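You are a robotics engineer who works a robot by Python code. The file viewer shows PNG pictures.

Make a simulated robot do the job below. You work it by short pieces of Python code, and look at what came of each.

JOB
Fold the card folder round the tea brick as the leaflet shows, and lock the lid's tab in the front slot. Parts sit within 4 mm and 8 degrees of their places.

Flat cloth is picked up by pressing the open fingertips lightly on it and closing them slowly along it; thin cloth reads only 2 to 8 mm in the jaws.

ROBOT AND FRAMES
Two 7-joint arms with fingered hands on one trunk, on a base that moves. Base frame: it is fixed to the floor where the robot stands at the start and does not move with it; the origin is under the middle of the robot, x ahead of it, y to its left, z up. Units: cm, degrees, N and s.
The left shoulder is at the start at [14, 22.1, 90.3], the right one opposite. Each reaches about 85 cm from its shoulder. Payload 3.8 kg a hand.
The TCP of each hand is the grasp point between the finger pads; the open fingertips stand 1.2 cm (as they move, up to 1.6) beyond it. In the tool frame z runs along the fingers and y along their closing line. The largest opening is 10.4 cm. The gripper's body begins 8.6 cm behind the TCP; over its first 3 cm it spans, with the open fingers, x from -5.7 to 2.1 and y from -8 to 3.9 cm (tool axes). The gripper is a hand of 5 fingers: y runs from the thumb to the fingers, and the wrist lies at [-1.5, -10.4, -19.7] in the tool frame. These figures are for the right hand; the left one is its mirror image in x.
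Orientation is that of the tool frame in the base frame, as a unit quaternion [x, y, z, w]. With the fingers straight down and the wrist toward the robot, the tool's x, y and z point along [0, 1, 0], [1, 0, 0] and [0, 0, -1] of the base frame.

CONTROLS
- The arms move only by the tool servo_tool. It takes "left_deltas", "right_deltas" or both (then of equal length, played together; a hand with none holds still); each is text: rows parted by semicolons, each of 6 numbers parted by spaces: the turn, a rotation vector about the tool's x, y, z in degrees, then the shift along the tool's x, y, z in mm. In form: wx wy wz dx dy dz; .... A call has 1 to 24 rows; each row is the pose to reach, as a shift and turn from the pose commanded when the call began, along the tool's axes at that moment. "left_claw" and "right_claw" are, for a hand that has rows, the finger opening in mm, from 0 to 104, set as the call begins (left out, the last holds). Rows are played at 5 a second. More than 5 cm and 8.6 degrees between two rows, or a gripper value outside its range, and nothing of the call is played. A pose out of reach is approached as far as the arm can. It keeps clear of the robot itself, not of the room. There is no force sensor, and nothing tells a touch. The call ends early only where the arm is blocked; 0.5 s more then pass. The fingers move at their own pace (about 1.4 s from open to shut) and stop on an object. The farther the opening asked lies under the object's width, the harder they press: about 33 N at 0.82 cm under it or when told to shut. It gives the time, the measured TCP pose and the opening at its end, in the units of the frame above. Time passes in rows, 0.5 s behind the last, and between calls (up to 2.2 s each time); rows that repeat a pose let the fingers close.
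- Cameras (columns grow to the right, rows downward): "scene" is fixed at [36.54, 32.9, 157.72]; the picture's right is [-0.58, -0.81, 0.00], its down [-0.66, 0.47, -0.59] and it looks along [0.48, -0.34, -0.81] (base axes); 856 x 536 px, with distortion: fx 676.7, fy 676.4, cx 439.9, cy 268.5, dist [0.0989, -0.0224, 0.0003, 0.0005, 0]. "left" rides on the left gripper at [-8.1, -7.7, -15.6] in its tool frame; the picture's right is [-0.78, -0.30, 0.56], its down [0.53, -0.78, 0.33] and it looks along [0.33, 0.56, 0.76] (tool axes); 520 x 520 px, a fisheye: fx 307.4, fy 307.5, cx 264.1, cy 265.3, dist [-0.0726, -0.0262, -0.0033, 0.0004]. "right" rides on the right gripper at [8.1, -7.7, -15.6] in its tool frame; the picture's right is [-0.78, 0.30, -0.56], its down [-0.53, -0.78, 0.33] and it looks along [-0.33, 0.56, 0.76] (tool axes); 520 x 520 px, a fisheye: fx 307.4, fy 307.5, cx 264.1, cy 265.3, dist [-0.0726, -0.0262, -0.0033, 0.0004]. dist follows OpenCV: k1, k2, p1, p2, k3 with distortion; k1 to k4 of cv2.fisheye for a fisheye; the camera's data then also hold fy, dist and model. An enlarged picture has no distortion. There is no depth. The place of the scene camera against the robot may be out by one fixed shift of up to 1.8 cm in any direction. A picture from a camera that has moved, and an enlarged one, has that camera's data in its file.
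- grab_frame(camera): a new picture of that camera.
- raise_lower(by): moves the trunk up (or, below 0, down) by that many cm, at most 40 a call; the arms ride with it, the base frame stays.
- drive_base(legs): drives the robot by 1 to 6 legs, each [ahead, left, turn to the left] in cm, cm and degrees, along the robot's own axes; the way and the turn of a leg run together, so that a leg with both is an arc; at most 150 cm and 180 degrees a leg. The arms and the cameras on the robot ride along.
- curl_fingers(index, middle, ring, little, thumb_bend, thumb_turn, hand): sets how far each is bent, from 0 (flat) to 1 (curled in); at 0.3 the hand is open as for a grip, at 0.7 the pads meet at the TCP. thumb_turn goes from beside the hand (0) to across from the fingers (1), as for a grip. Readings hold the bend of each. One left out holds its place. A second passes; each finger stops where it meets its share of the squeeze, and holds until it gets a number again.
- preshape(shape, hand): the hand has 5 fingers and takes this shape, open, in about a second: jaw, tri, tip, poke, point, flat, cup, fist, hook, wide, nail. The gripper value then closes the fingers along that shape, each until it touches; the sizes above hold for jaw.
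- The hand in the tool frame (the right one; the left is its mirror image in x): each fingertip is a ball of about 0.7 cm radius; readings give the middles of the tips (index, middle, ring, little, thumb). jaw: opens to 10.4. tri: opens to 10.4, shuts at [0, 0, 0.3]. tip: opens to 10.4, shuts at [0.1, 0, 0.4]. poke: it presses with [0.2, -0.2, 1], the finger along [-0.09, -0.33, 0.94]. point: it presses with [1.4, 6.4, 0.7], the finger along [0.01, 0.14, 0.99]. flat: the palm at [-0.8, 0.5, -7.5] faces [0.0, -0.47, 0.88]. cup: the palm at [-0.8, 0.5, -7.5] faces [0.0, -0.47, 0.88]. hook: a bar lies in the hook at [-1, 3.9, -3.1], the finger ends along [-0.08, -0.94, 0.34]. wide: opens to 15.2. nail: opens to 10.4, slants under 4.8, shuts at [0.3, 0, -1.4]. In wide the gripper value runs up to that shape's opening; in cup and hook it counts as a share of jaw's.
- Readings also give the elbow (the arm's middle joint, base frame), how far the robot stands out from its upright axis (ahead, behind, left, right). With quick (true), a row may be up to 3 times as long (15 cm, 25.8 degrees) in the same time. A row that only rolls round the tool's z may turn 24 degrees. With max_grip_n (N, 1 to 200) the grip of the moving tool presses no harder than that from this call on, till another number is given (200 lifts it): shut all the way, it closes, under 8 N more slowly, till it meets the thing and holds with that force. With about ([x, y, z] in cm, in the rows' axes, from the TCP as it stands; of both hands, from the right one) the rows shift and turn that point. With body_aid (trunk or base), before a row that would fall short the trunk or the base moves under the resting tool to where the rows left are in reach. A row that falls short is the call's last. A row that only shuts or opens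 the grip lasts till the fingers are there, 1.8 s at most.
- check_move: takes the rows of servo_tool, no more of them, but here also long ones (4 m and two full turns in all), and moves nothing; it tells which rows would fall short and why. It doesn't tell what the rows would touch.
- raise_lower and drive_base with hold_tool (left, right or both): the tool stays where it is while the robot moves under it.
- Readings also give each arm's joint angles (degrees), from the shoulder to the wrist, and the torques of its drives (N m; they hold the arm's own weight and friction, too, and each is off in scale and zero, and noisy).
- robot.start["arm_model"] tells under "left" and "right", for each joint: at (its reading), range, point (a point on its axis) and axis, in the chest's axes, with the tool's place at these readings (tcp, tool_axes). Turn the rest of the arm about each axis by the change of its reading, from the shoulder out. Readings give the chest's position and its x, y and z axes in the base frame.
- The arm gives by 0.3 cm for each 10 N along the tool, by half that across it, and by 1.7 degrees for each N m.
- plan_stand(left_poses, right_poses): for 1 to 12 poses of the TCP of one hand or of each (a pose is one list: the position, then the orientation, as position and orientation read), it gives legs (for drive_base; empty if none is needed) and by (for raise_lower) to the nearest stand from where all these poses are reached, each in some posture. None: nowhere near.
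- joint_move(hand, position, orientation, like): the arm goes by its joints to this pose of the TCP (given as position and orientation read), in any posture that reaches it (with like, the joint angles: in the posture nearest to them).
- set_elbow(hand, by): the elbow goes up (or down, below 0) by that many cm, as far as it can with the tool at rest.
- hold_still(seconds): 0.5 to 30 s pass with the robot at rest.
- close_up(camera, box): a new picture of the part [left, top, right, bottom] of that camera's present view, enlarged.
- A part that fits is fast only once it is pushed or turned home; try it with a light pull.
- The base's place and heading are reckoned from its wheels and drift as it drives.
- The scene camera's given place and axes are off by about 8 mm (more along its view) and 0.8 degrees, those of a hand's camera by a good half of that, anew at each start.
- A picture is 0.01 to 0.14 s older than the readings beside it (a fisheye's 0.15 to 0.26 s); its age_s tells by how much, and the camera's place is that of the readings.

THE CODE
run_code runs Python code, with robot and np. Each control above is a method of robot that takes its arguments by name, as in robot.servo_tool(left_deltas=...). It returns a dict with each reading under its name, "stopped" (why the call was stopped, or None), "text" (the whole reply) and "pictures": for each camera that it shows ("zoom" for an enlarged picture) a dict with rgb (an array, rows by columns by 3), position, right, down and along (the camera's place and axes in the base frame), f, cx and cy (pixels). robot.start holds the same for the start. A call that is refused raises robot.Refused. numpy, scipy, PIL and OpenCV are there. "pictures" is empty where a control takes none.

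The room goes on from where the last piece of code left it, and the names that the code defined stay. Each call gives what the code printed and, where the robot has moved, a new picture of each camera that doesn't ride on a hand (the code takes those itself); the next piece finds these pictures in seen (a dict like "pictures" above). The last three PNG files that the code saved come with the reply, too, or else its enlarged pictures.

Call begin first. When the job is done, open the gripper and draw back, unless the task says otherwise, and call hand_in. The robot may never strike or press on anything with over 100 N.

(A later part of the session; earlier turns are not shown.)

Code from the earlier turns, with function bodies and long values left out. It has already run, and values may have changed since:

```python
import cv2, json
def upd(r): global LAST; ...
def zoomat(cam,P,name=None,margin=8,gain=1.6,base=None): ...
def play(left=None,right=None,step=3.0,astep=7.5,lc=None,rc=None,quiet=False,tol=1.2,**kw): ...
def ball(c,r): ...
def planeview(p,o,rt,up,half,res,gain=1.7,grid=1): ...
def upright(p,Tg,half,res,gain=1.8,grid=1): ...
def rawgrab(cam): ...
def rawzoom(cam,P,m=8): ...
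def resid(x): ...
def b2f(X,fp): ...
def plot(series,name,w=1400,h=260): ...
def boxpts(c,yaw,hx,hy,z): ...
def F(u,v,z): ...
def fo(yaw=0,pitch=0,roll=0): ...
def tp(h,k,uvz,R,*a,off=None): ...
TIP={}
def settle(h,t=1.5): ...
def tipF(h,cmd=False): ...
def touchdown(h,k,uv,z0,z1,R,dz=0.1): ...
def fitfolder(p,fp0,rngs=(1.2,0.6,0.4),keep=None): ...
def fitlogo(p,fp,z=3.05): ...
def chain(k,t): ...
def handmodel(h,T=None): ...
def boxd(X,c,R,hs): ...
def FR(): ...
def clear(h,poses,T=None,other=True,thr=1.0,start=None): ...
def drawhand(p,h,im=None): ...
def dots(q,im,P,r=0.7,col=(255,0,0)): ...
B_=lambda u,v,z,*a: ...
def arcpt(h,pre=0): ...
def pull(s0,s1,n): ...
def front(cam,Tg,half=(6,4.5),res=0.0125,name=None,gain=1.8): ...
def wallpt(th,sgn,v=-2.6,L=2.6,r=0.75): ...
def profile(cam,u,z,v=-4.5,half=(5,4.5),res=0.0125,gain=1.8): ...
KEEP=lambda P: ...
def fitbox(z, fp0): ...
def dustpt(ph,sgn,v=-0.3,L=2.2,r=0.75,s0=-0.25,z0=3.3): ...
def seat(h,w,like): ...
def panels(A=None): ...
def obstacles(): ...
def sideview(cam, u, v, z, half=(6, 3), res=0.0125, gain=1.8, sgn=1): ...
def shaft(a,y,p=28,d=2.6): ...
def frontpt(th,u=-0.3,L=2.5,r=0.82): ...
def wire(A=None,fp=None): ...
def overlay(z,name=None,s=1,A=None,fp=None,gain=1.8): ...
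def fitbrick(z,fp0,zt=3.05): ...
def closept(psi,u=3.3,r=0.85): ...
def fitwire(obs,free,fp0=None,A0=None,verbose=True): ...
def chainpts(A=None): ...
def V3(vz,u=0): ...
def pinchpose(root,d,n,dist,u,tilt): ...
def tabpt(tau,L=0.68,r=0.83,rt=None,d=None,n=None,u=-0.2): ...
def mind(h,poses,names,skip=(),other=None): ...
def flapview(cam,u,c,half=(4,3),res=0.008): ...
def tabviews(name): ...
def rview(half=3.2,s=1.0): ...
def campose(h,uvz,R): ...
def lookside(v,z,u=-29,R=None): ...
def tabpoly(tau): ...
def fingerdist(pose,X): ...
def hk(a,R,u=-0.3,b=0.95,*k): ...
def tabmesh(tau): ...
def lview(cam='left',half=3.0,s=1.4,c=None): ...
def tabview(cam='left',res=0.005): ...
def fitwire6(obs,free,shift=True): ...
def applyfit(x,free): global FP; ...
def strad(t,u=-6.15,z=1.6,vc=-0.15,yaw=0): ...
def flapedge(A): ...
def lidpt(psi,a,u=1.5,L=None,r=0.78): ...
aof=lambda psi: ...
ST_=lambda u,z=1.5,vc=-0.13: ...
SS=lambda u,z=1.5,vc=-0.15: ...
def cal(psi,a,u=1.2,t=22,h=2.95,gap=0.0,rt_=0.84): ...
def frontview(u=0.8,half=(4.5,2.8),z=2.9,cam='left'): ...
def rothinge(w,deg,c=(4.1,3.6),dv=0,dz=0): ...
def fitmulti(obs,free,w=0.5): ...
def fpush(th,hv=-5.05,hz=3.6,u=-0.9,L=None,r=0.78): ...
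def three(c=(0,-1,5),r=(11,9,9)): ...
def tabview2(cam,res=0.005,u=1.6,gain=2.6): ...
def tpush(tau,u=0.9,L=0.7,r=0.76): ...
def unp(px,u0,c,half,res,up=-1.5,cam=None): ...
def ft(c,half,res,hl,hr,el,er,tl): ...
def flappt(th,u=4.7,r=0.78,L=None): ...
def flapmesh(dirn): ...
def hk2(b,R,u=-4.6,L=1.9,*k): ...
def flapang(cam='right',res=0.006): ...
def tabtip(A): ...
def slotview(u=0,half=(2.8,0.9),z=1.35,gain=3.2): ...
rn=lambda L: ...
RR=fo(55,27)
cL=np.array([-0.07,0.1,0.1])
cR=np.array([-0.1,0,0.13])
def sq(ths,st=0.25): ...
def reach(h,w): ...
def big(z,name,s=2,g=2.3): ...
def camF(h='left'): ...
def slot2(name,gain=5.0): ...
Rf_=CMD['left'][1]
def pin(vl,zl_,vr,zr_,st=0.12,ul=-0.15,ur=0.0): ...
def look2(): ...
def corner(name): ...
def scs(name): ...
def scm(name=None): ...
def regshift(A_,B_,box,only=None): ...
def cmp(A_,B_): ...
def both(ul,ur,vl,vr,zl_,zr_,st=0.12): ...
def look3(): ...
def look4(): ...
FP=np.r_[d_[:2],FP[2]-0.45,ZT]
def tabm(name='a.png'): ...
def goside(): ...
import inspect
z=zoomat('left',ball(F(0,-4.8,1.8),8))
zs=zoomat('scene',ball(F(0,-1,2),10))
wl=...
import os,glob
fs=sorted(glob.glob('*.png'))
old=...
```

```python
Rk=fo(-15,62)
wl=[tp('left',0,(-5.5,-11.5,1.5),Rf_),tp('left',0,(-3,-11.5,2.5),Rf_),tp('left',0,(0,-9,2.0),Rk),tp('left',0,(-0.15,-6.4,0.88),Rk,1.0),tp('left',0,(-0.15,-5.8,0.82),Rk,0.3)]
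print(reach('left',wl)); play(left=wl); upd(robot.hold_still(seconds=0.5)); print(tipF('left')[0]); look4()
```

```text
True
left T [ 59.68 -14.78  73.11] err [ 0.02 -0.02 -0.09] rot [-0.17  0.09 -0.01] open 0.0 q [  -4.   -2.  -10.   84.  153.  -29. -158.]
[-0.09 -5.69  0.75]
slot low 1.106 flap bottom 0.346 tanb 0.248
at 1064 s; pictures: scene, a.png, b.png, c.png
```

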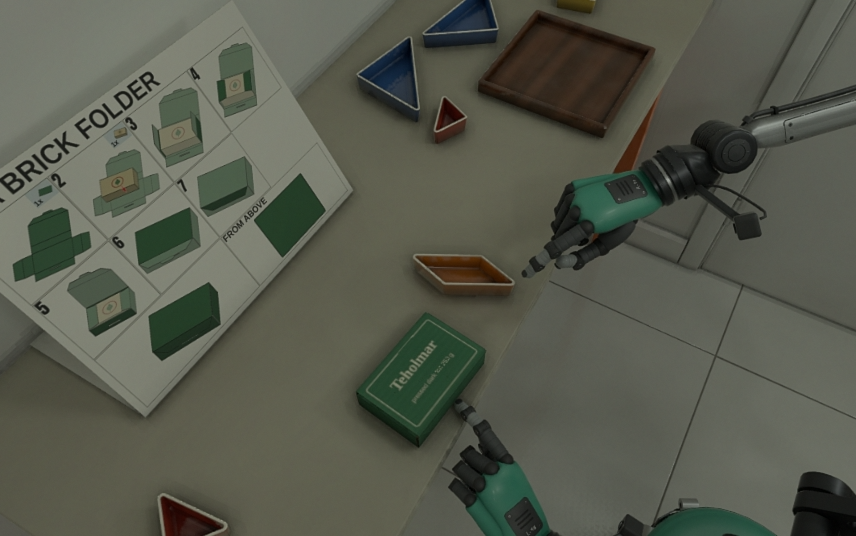

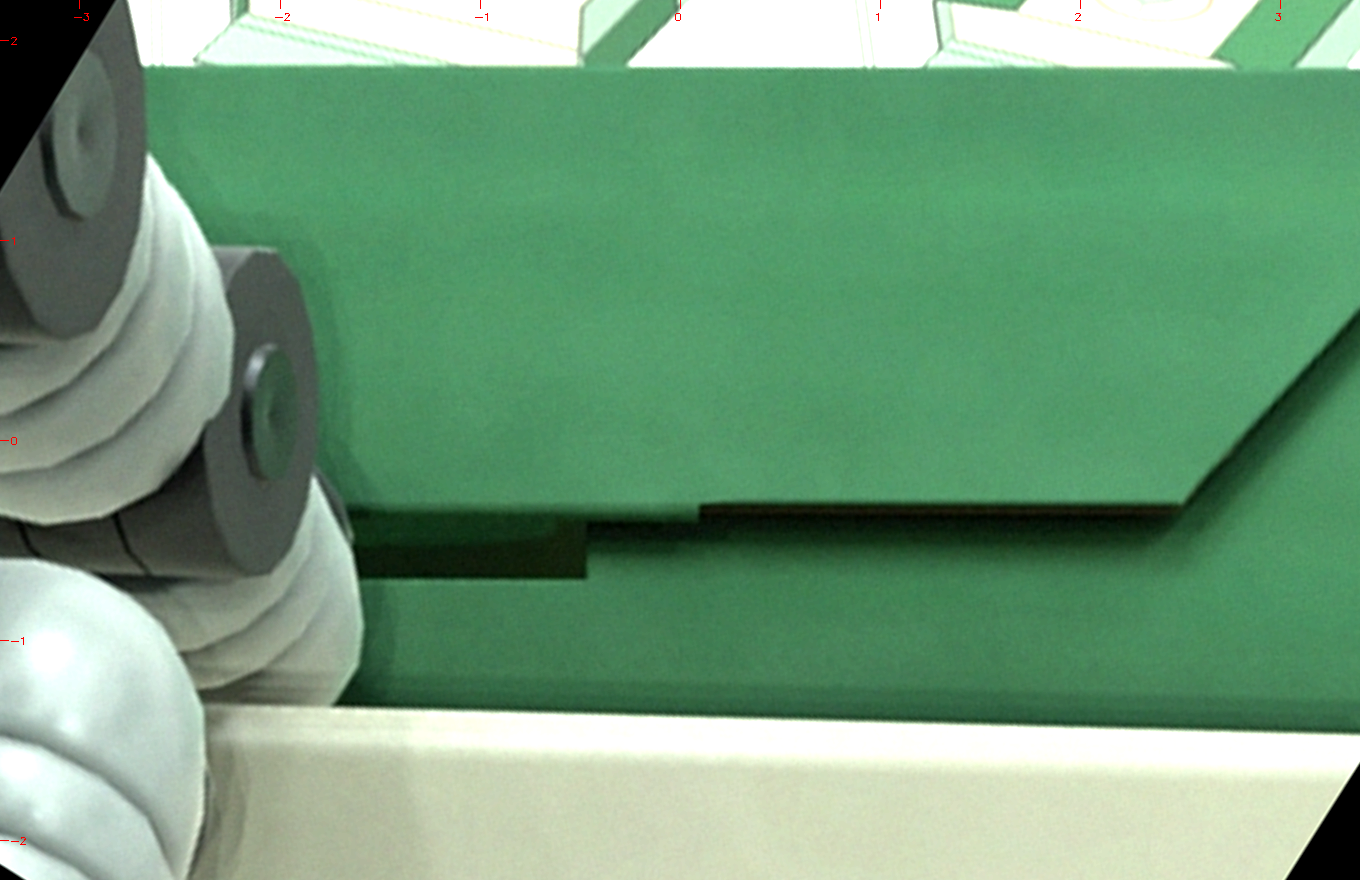

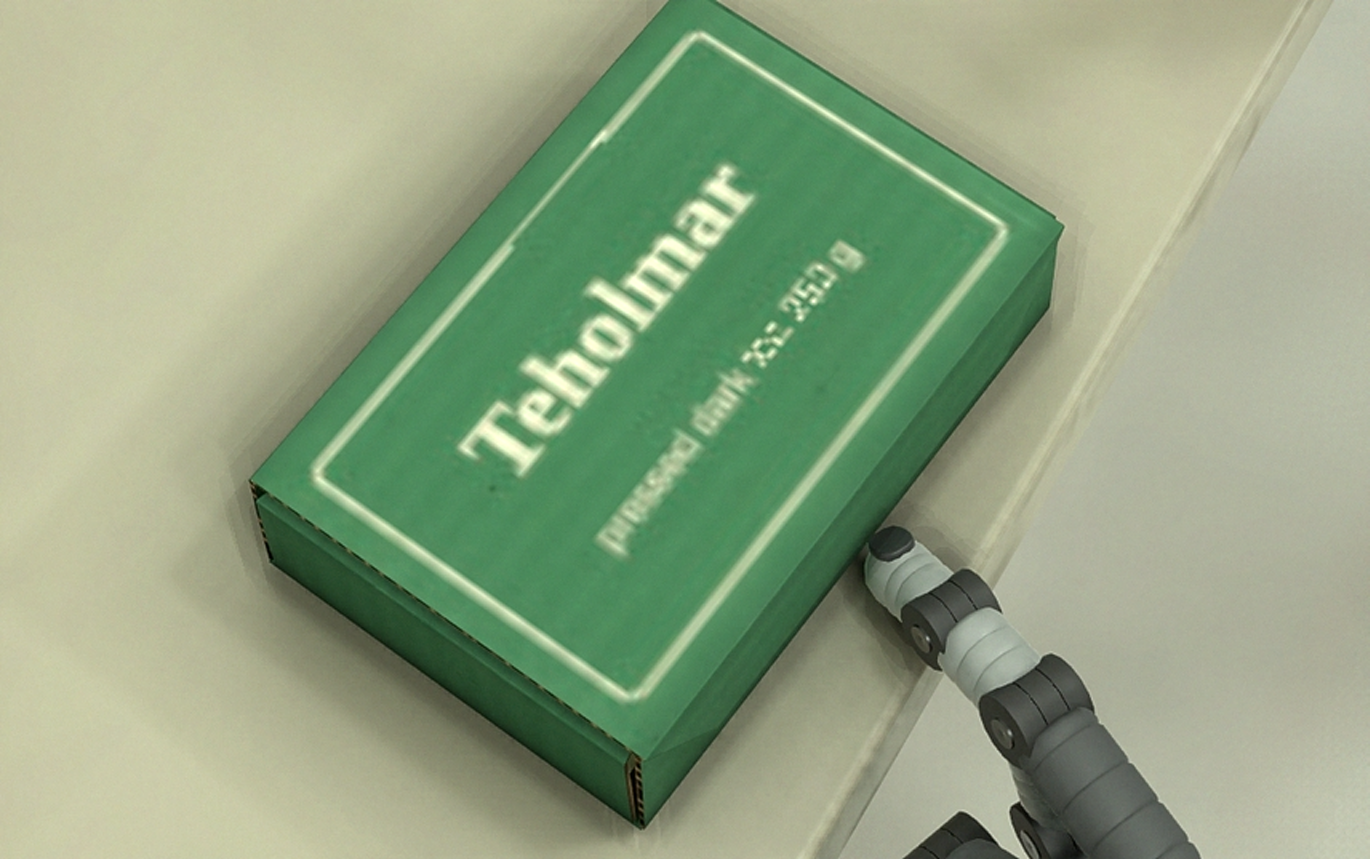

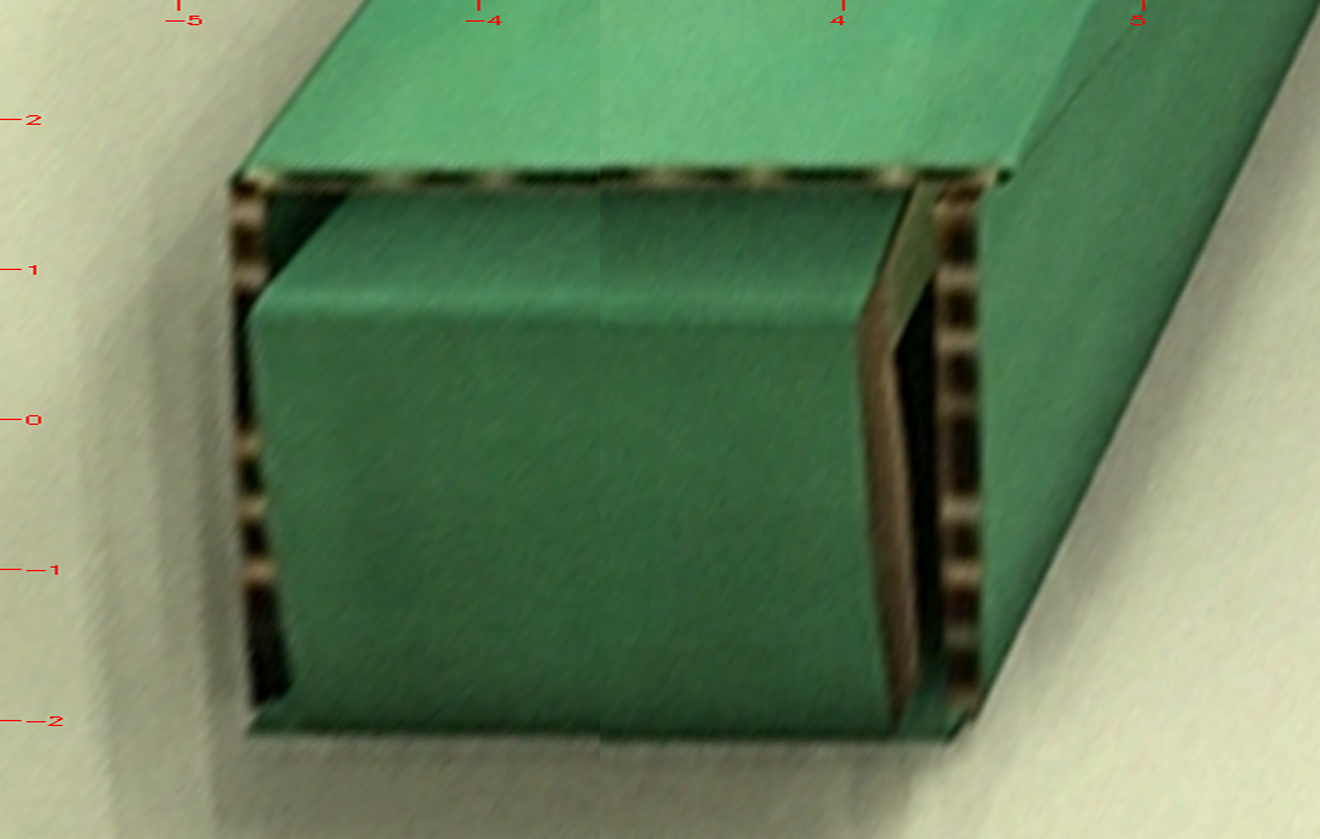

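```python
def lstep(v_,z_,R_=None,u_=-0.15):
    play(left=[tp('left',0,(u_,v_,z_),Rk if R_ is None else R_,0.08)],quiet=True); upd(robot.hold_still(seconds=0.5)); print('cmd',v_,z_,'tip',tipF('left')[0],end=' '); look4()
lstep(-5.62,0.82); lstep(-5.62,0.95); lstep(-5.62,1.08)
```

```text
cmd -5.62 0.82 tip [ 0.06 -5.53  0.78] slot low 1.116 flap bottom 0.346 tanb 0.248
cmd -5.62 0.95 tip [-0.01 -5.62  1.07] slot low 1.130 flap bottom 0.351 tanb 0.237
cmd -5.62 1.08 tip [ 0.05 -5.46  0.93] slot low 1.161 flap bottom 0.350 tanb 0.245
at 1068 s; pictures: scene, a.png, b.png, c.png
```

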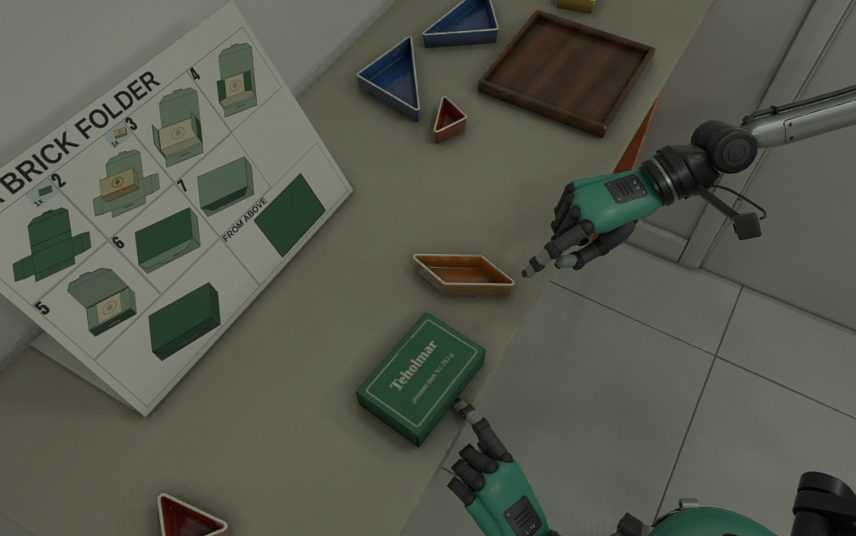

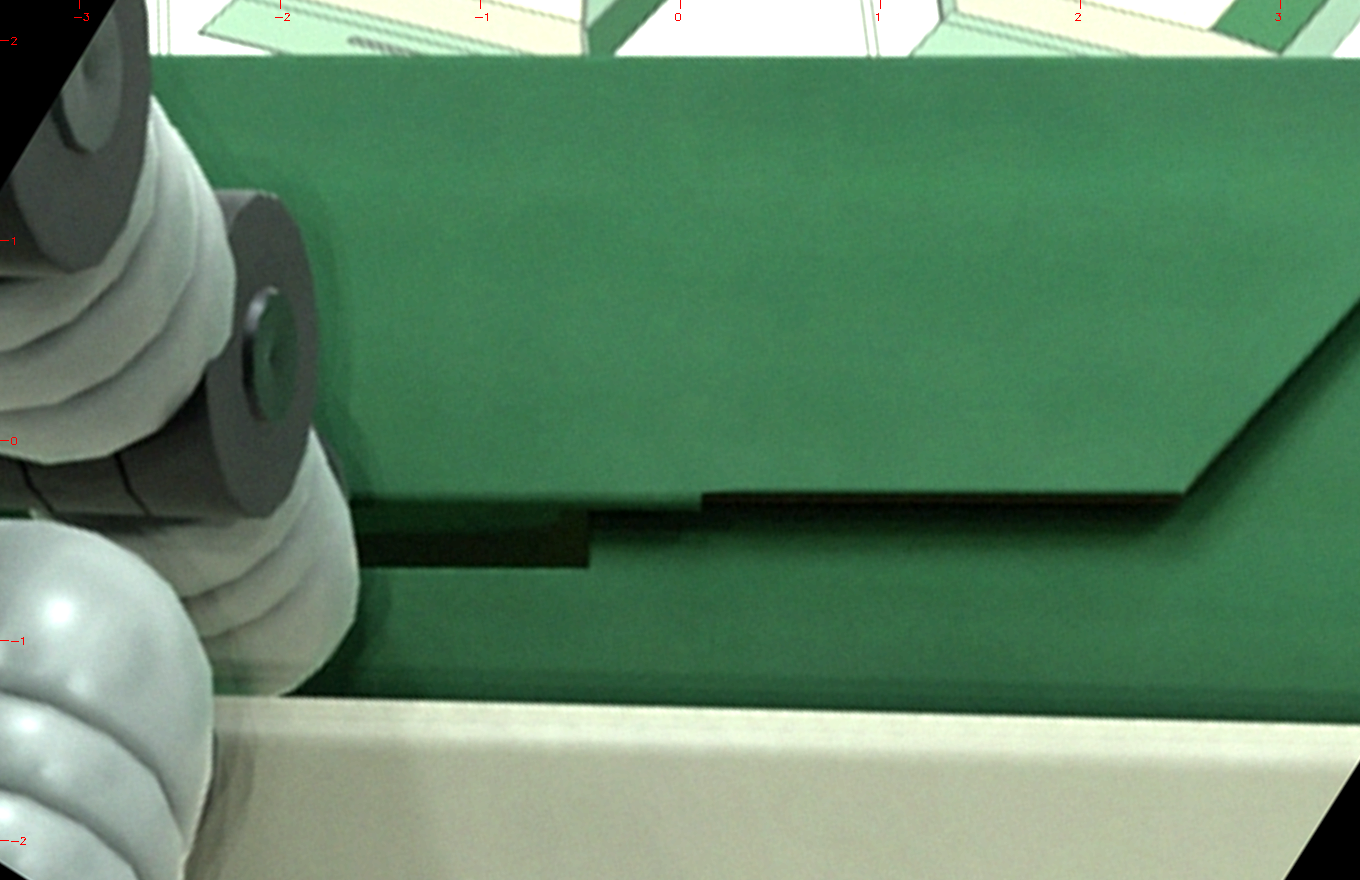

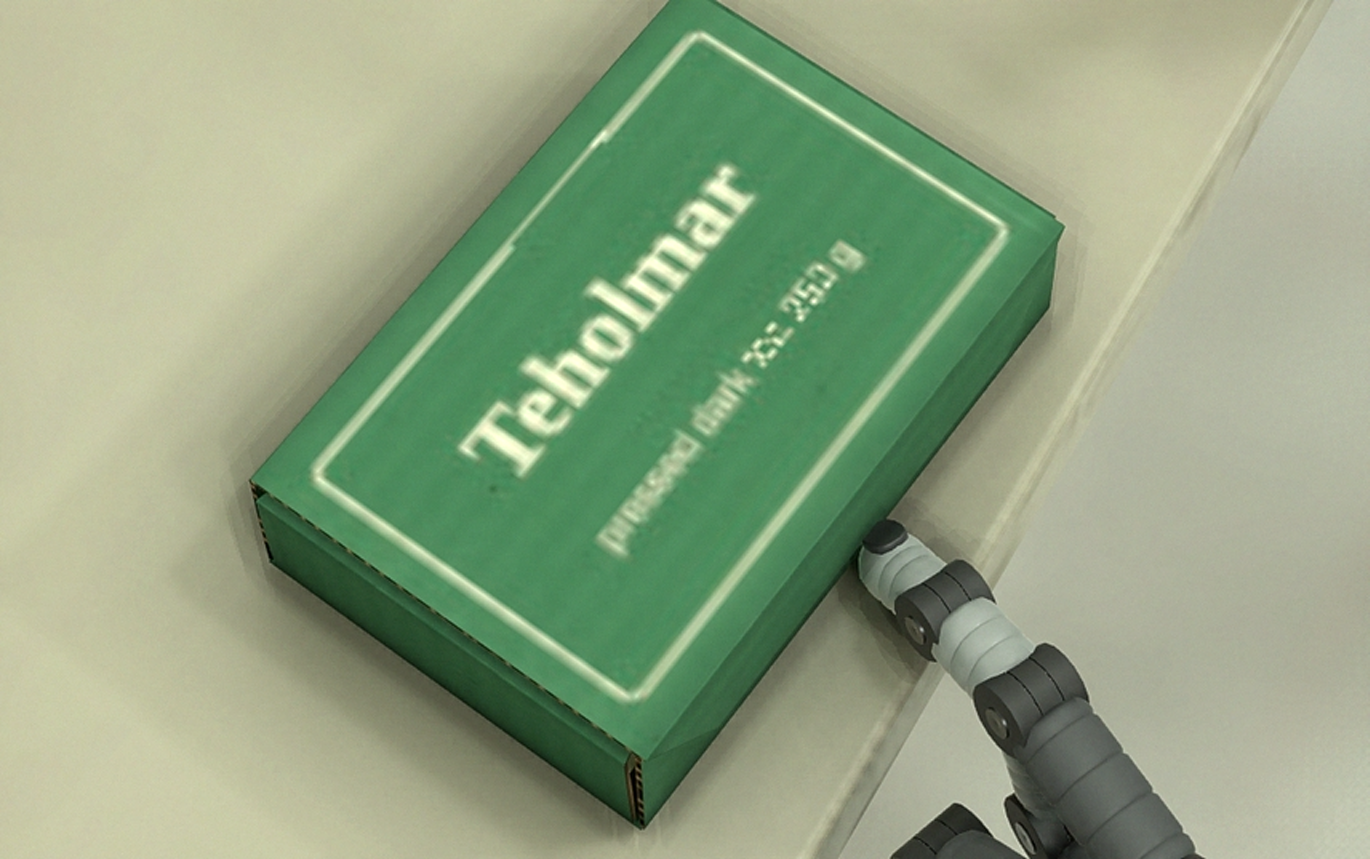

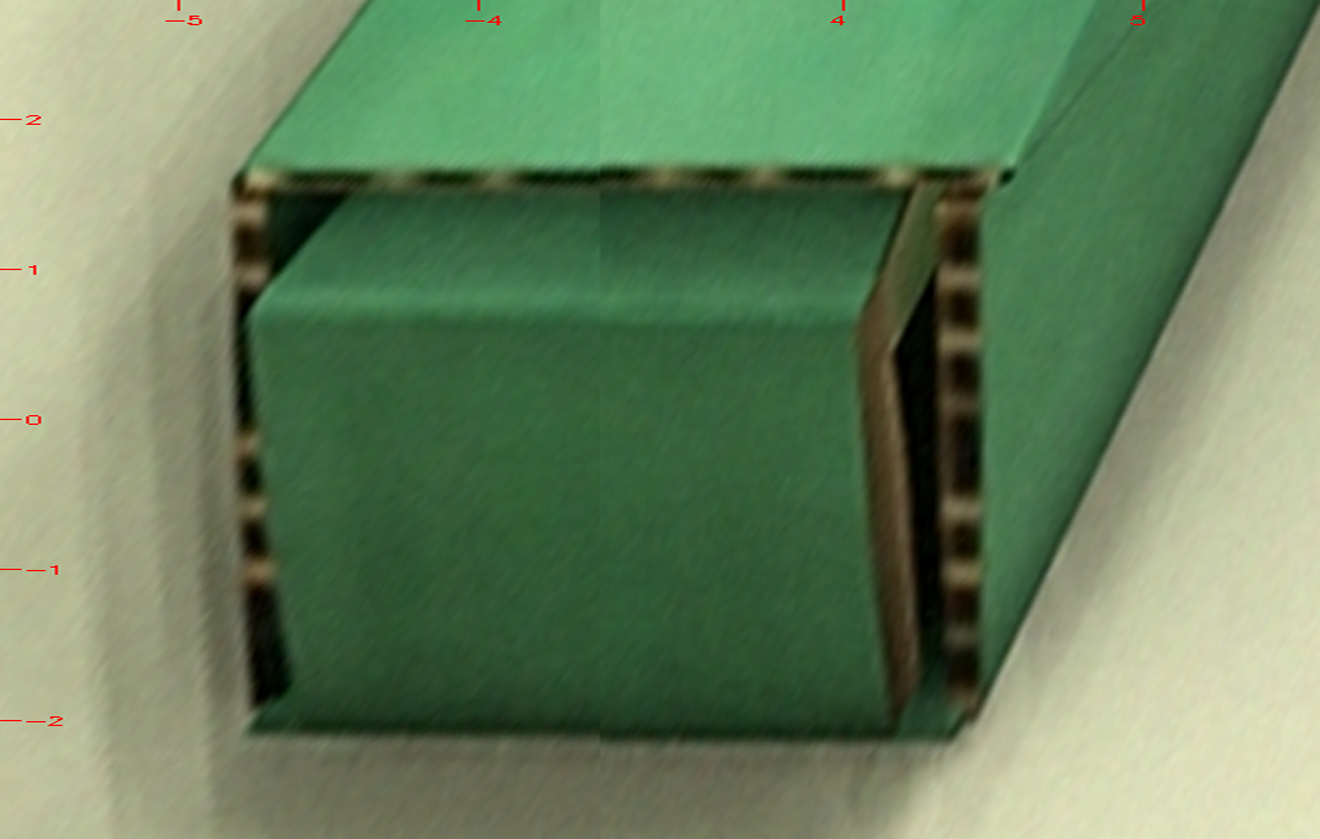

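```python
def lidtrack(ref=[None],reset=False):
    z=zoomat('scene',ball(F(0,-1,2),10)); im=planeview(z,F(0,0,3.68),FR()[:,0],FR()[:,1],(7.5,5.5),0.01,2.0)[:,:,0].astype(np.float32)
    if reset or ref[0] is None: ref[0]=im; print(); return
    out=[]
    for (u_,v_) in((-5.6,3.3),(5.6,3.3),(-5.6,-3.8),(5.6,-3.8)):
        x,y=int((u_+7.5)*100),int((5.5-v_)*100); T=ref[0][y-60:y+60,x-60:x+60]; S=im[max(y-150,0):y+150,max(x-150,0):x+150]
        m=cv2.matchTemplate(S,T,cv2.TM_CCOEFF_NORMED); j,i=np.unravel_index(m.argmax(),m.shape); out.append((round((i+max(x-150,0)-(x-60))*0.01,2),round(-(j+max(y-150,0)-(y-60))*0.01,2)))
    print('  lid BL,BR,FL,FR',[tuple(map(float,o)) for o in out])
print(b2f(zs['position'],FP))
lidtrack(reset=True)
for v_,z_ in((-5.62,0.84),(-5.48,0.84),(-5.48,0.97),(-5.48,1.1)):
    lstep(v_,z_); lidtrack()
os.remove('b.png')
```

```text
[[-28.87 -23.19  77.32]]

cmd -5.62 0.84 tip [-0.07 -5.52  0.83] slot low 1.110 flap bottom 0.350 tanb 0.249
  lid BL,BR,FL,FR [(0.0, -0.01), (0.0, -0.01), (0.0, -0.01), (0.0, -0.01)]
cmd -5.48 0.84 tip [-0.17 -5.42  1.01] slot low 1.090 flap bottom 0.351 tanb 0.248
  lid BL,BR,FL,FR [(0.0, -0.01), (0.0, -0.01), (0.0, -0.01), (0.0, -0.01)]
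cmd -5.48 0.97 tip [-0.15 -5.45  0.95] slot low 1.061 flap bottom 0.351 tanb 0.244
  lid BL,BR,FL,FR [(0.0, -0.01), (0.0, -0.01), (0.0, -0.01), (0.0, -0.01)]
cmd -5.48 1.1 tip [-0.04 -5.45  0.94] slot low 1.100 flap bottom 0.352 tanb 0.241
  lid BL,BR,FL,FR [(0.0, -0.01), (0.0, -0.01), (0.0, -0.01), (0.0, -0.01)]
at 1074 s; pictures: scene, a.png, c.png
```

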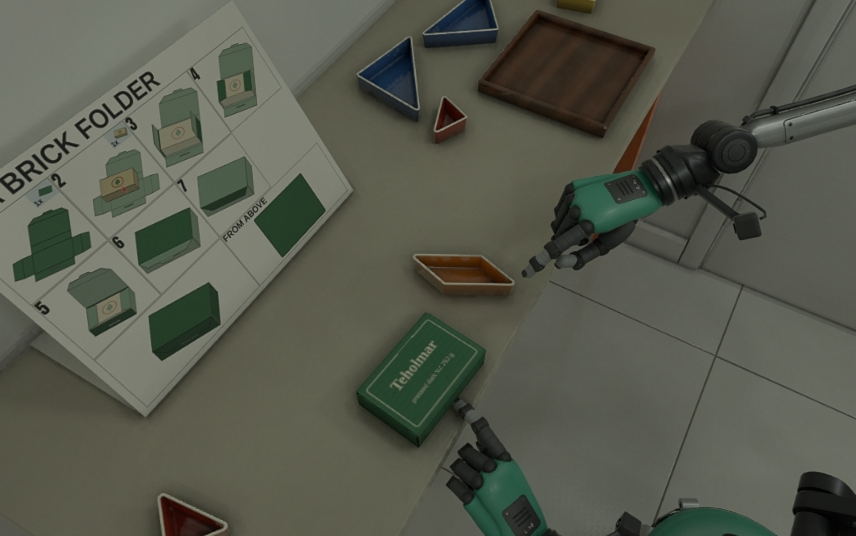

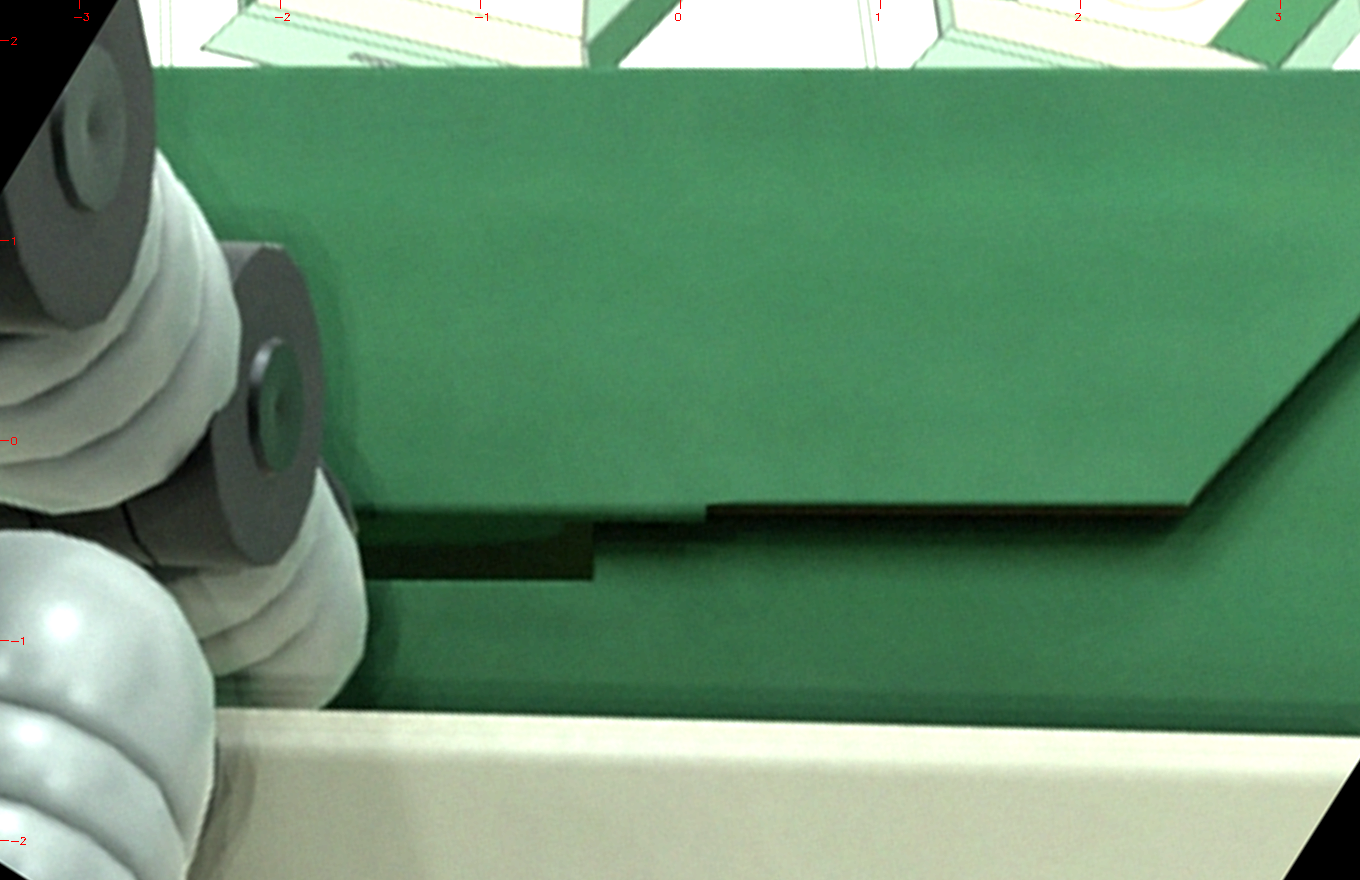

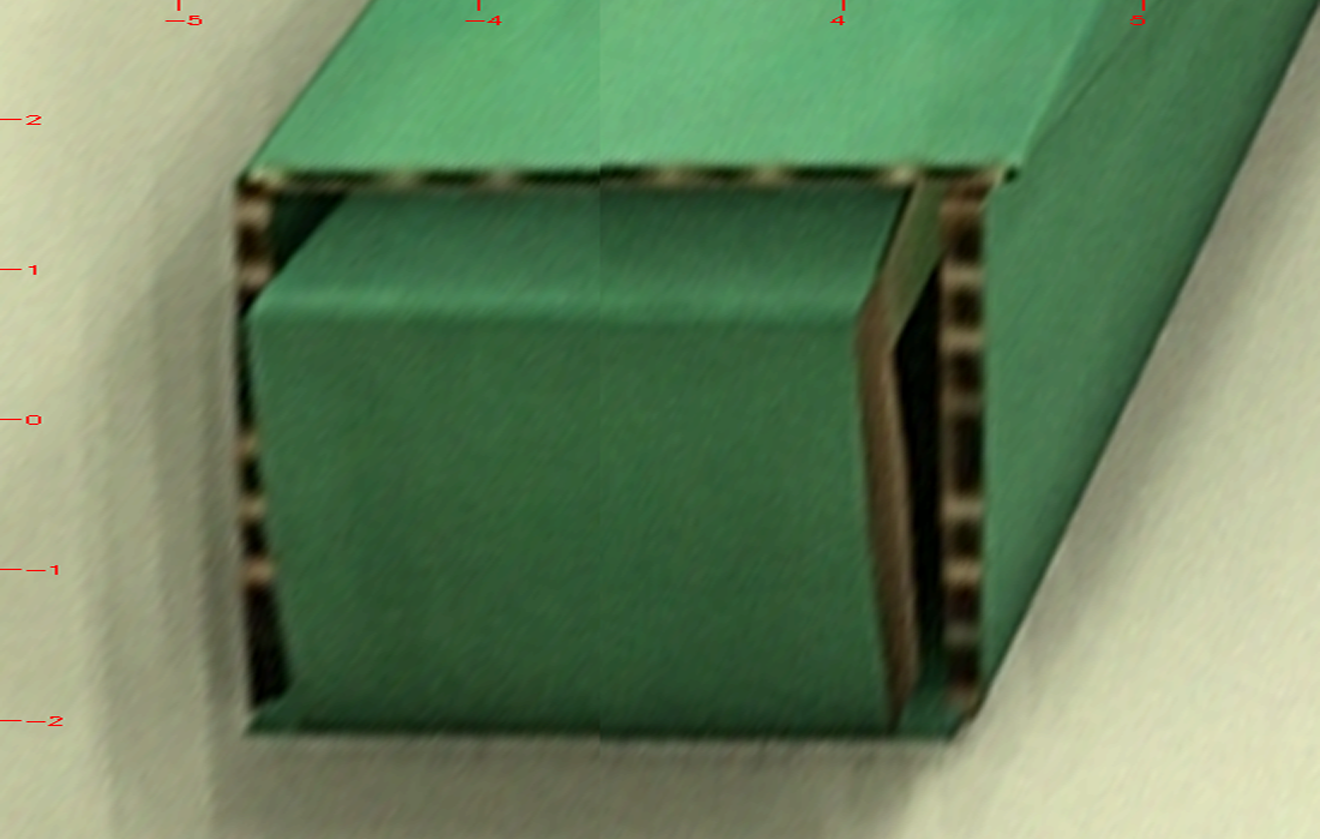

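```python
for v_,z_ in((-5.48,1.22),(-5.48,1.34),(-5.47,1.46)):
    lstep(v_,z_); lidtrack()
os.remove('b.png')
```

```text
cmd -5.48 1.22 tip [-0.22 -5.41  1.1 ] slot low 1.238 flap bottom 0.355 tanb 0.234
  lid BL,BR,FL,FR [(0.0, 0.07), (0.0, 0.04), (0.0, 0.08), (0.01, 0.06)]
cmd -5.48 1.34 tip [-0.1  -5.56  1.22] slot low 1.320 flap bottom 0.355 tanb 0.226
  lid BL,BR,FL,FR [(0.01, 0.13), (0.02, 0.15), (0.07, 0.18), (0.1, 0.2)]
cmd -5.47 1.46 tip [-0.27 -5.31  1.37] slot low 1.545 flap bottom 0.359 tanb 0.227
  lid BL,BR,FL,FR [(0.02, 0.22), (0.03, 0.23), (0.12, 0.32), (0.18, 0.33)]
at 1077 s; pictures: scene, a.png, c.png
```

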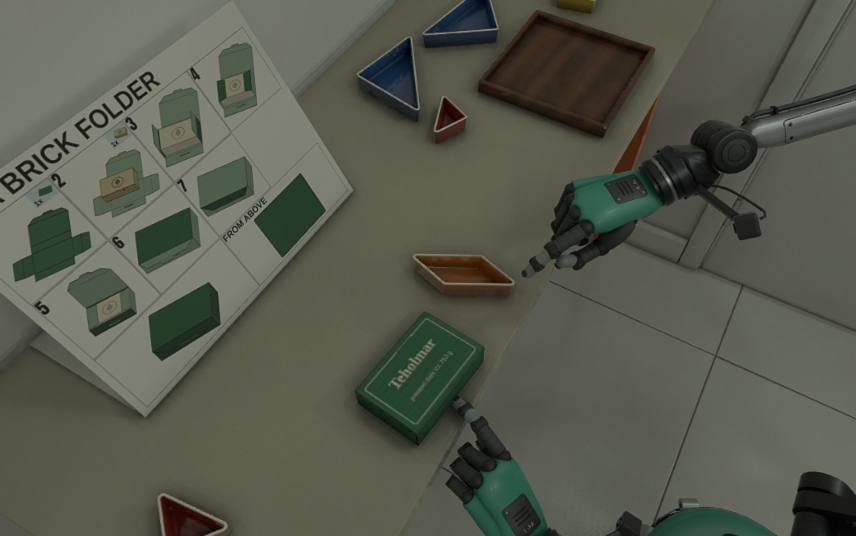

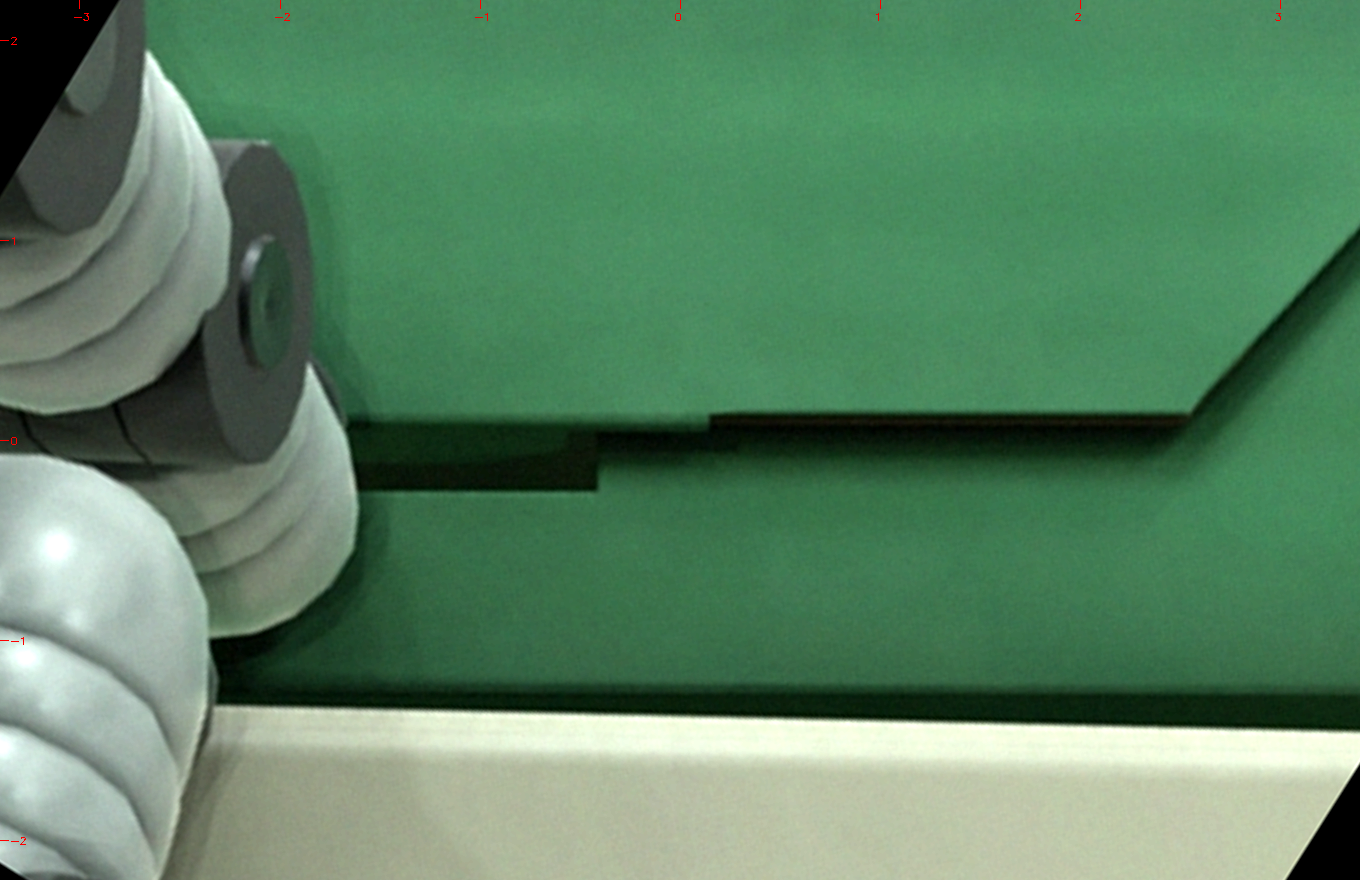

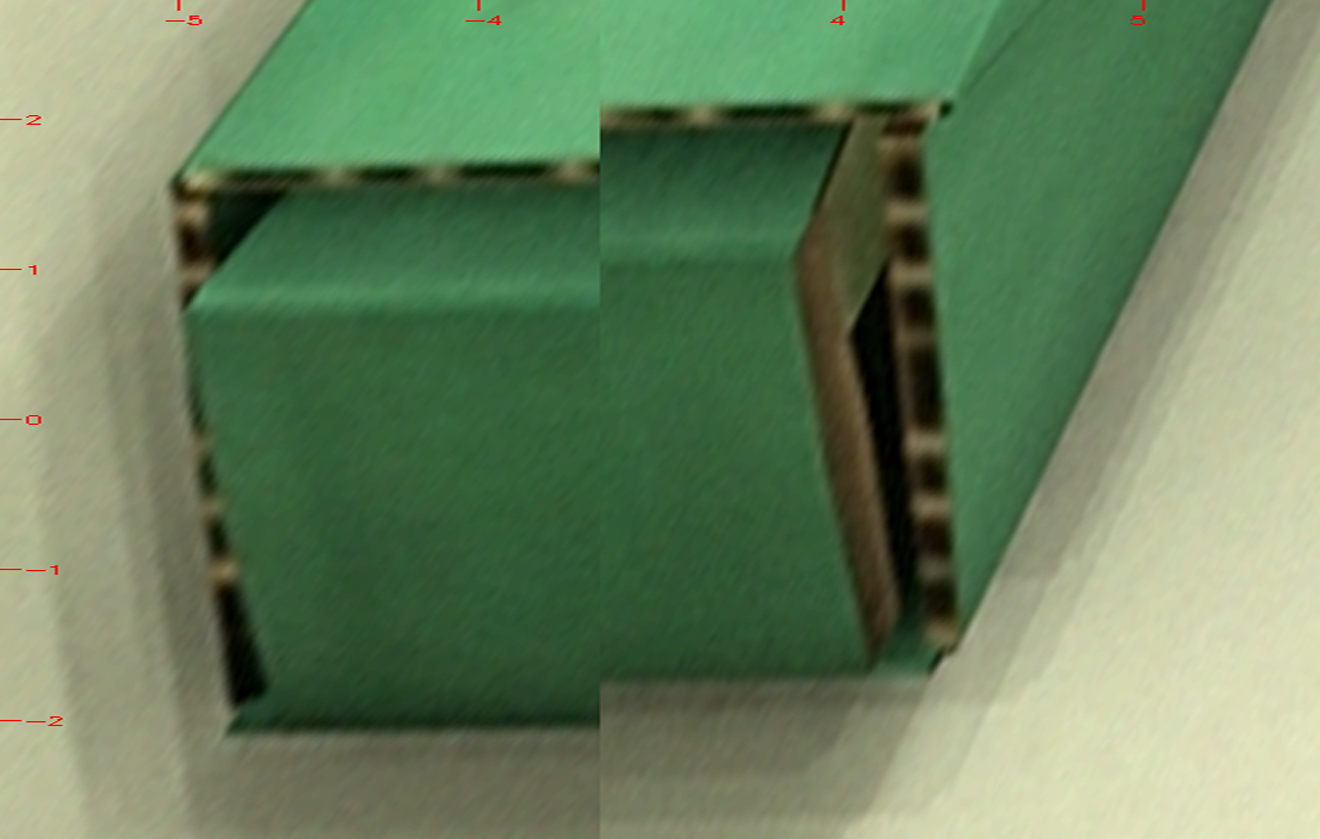

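```python
play(left=[tp('left',0,(-0.15,-5.48,0.88),Rk,0.06),tp('left',0,(-0.15,-5.7,0.86),Rk,0.1)],quiet=True); upd(robot.hold_still(seconds=0.5)); look4(); lidtrack(); os.remove('b.png'); os.remove('a.png')
```

```text
slot low 1.080 flap bottom 0.352 tanb 0.246
  lid BL,BR,FL,FR [(-0.01, 0.14), (-0.01, 0.1), (-0.03, 0.14), (-0.03, 0.1)]
at 1081 s; pictures: scene, c.png
```

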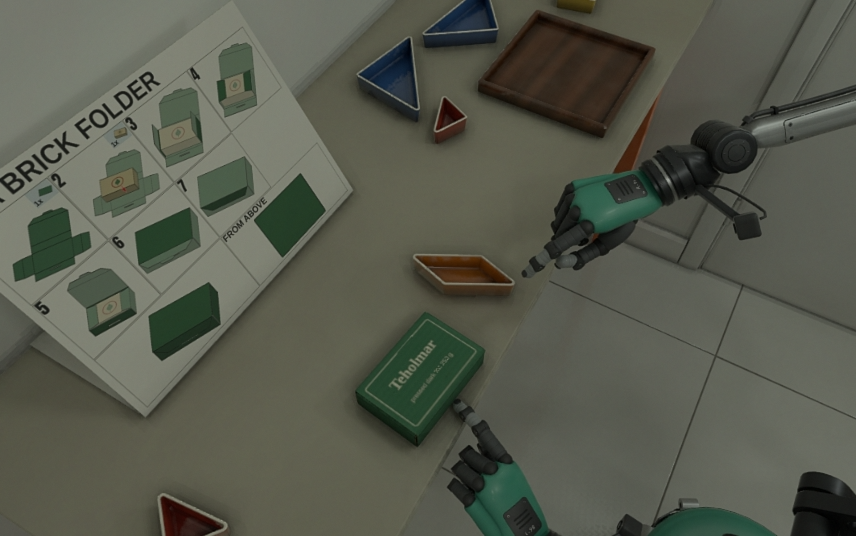

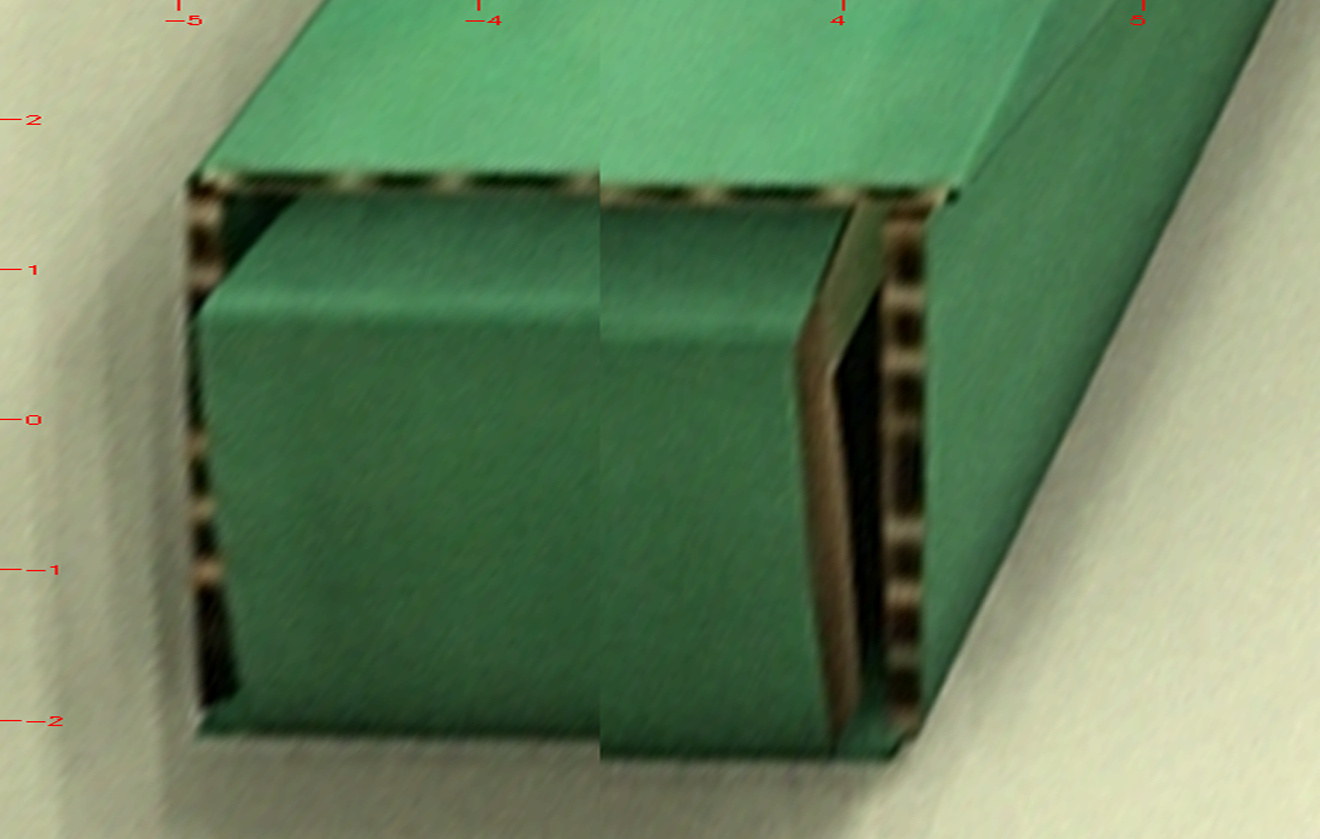

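```python
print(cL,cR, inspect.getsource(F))
p=F(-0.05,0.2,0); FP=np.array([p[0],p[1],FP[2]-0.2,FP[3]])
play(right=[tp('right',0,(14,-5,16),RR)])
r=upd(robot.preshape(shape='wide',hand='right')); print(r['text'])
z=zoomat('scene',ball(F(0,-1,2),10)); overlay(z,'a.png',1.6,gain=2.1)
```

```text
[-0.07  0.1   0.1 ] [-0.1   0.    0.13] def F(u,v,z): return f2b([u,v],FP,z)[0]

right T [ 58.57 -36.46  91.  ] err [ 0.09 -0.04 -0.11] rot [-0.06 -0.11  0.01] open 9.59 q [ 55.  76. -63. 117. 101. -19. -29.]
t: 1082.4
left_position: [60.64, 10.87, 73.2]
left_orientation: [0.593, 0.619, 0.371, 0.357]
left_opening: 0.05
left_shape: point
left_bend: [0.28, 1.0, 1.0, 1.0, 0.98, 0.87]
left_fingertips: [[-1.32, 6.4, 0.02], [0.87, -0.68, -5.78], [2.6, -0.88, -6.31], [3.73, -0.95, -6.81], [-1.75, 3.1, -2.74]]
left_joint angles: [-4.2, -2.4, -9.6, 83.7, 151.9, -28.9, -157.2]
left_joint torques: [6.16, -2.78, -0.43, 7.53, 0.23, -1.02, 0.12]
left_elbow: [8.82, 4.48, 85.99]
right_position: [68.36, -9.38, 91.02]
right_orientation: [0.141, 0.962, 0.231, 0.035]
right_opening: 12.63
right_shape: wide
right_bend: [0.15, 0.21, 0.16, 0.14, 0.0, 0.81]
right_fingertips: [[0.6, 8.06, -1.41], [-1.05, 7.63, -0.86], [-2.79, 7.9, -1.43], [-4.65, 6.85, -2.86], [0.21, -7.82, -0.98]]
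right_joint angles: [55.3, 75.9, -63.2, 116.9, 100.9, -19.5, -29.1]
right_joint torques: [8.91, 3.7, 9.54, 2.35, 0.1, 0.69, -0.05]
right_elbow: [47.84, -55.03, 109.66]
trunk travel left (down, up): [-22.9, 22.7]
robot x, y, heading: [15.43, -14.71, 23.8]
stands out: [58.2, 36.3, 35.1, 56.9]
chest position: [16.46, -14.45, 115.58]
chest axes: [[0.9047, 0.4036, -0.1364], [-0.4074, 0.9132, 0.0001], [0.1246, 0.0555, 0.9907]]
at 1082 s; pictures: scene, a.png
```

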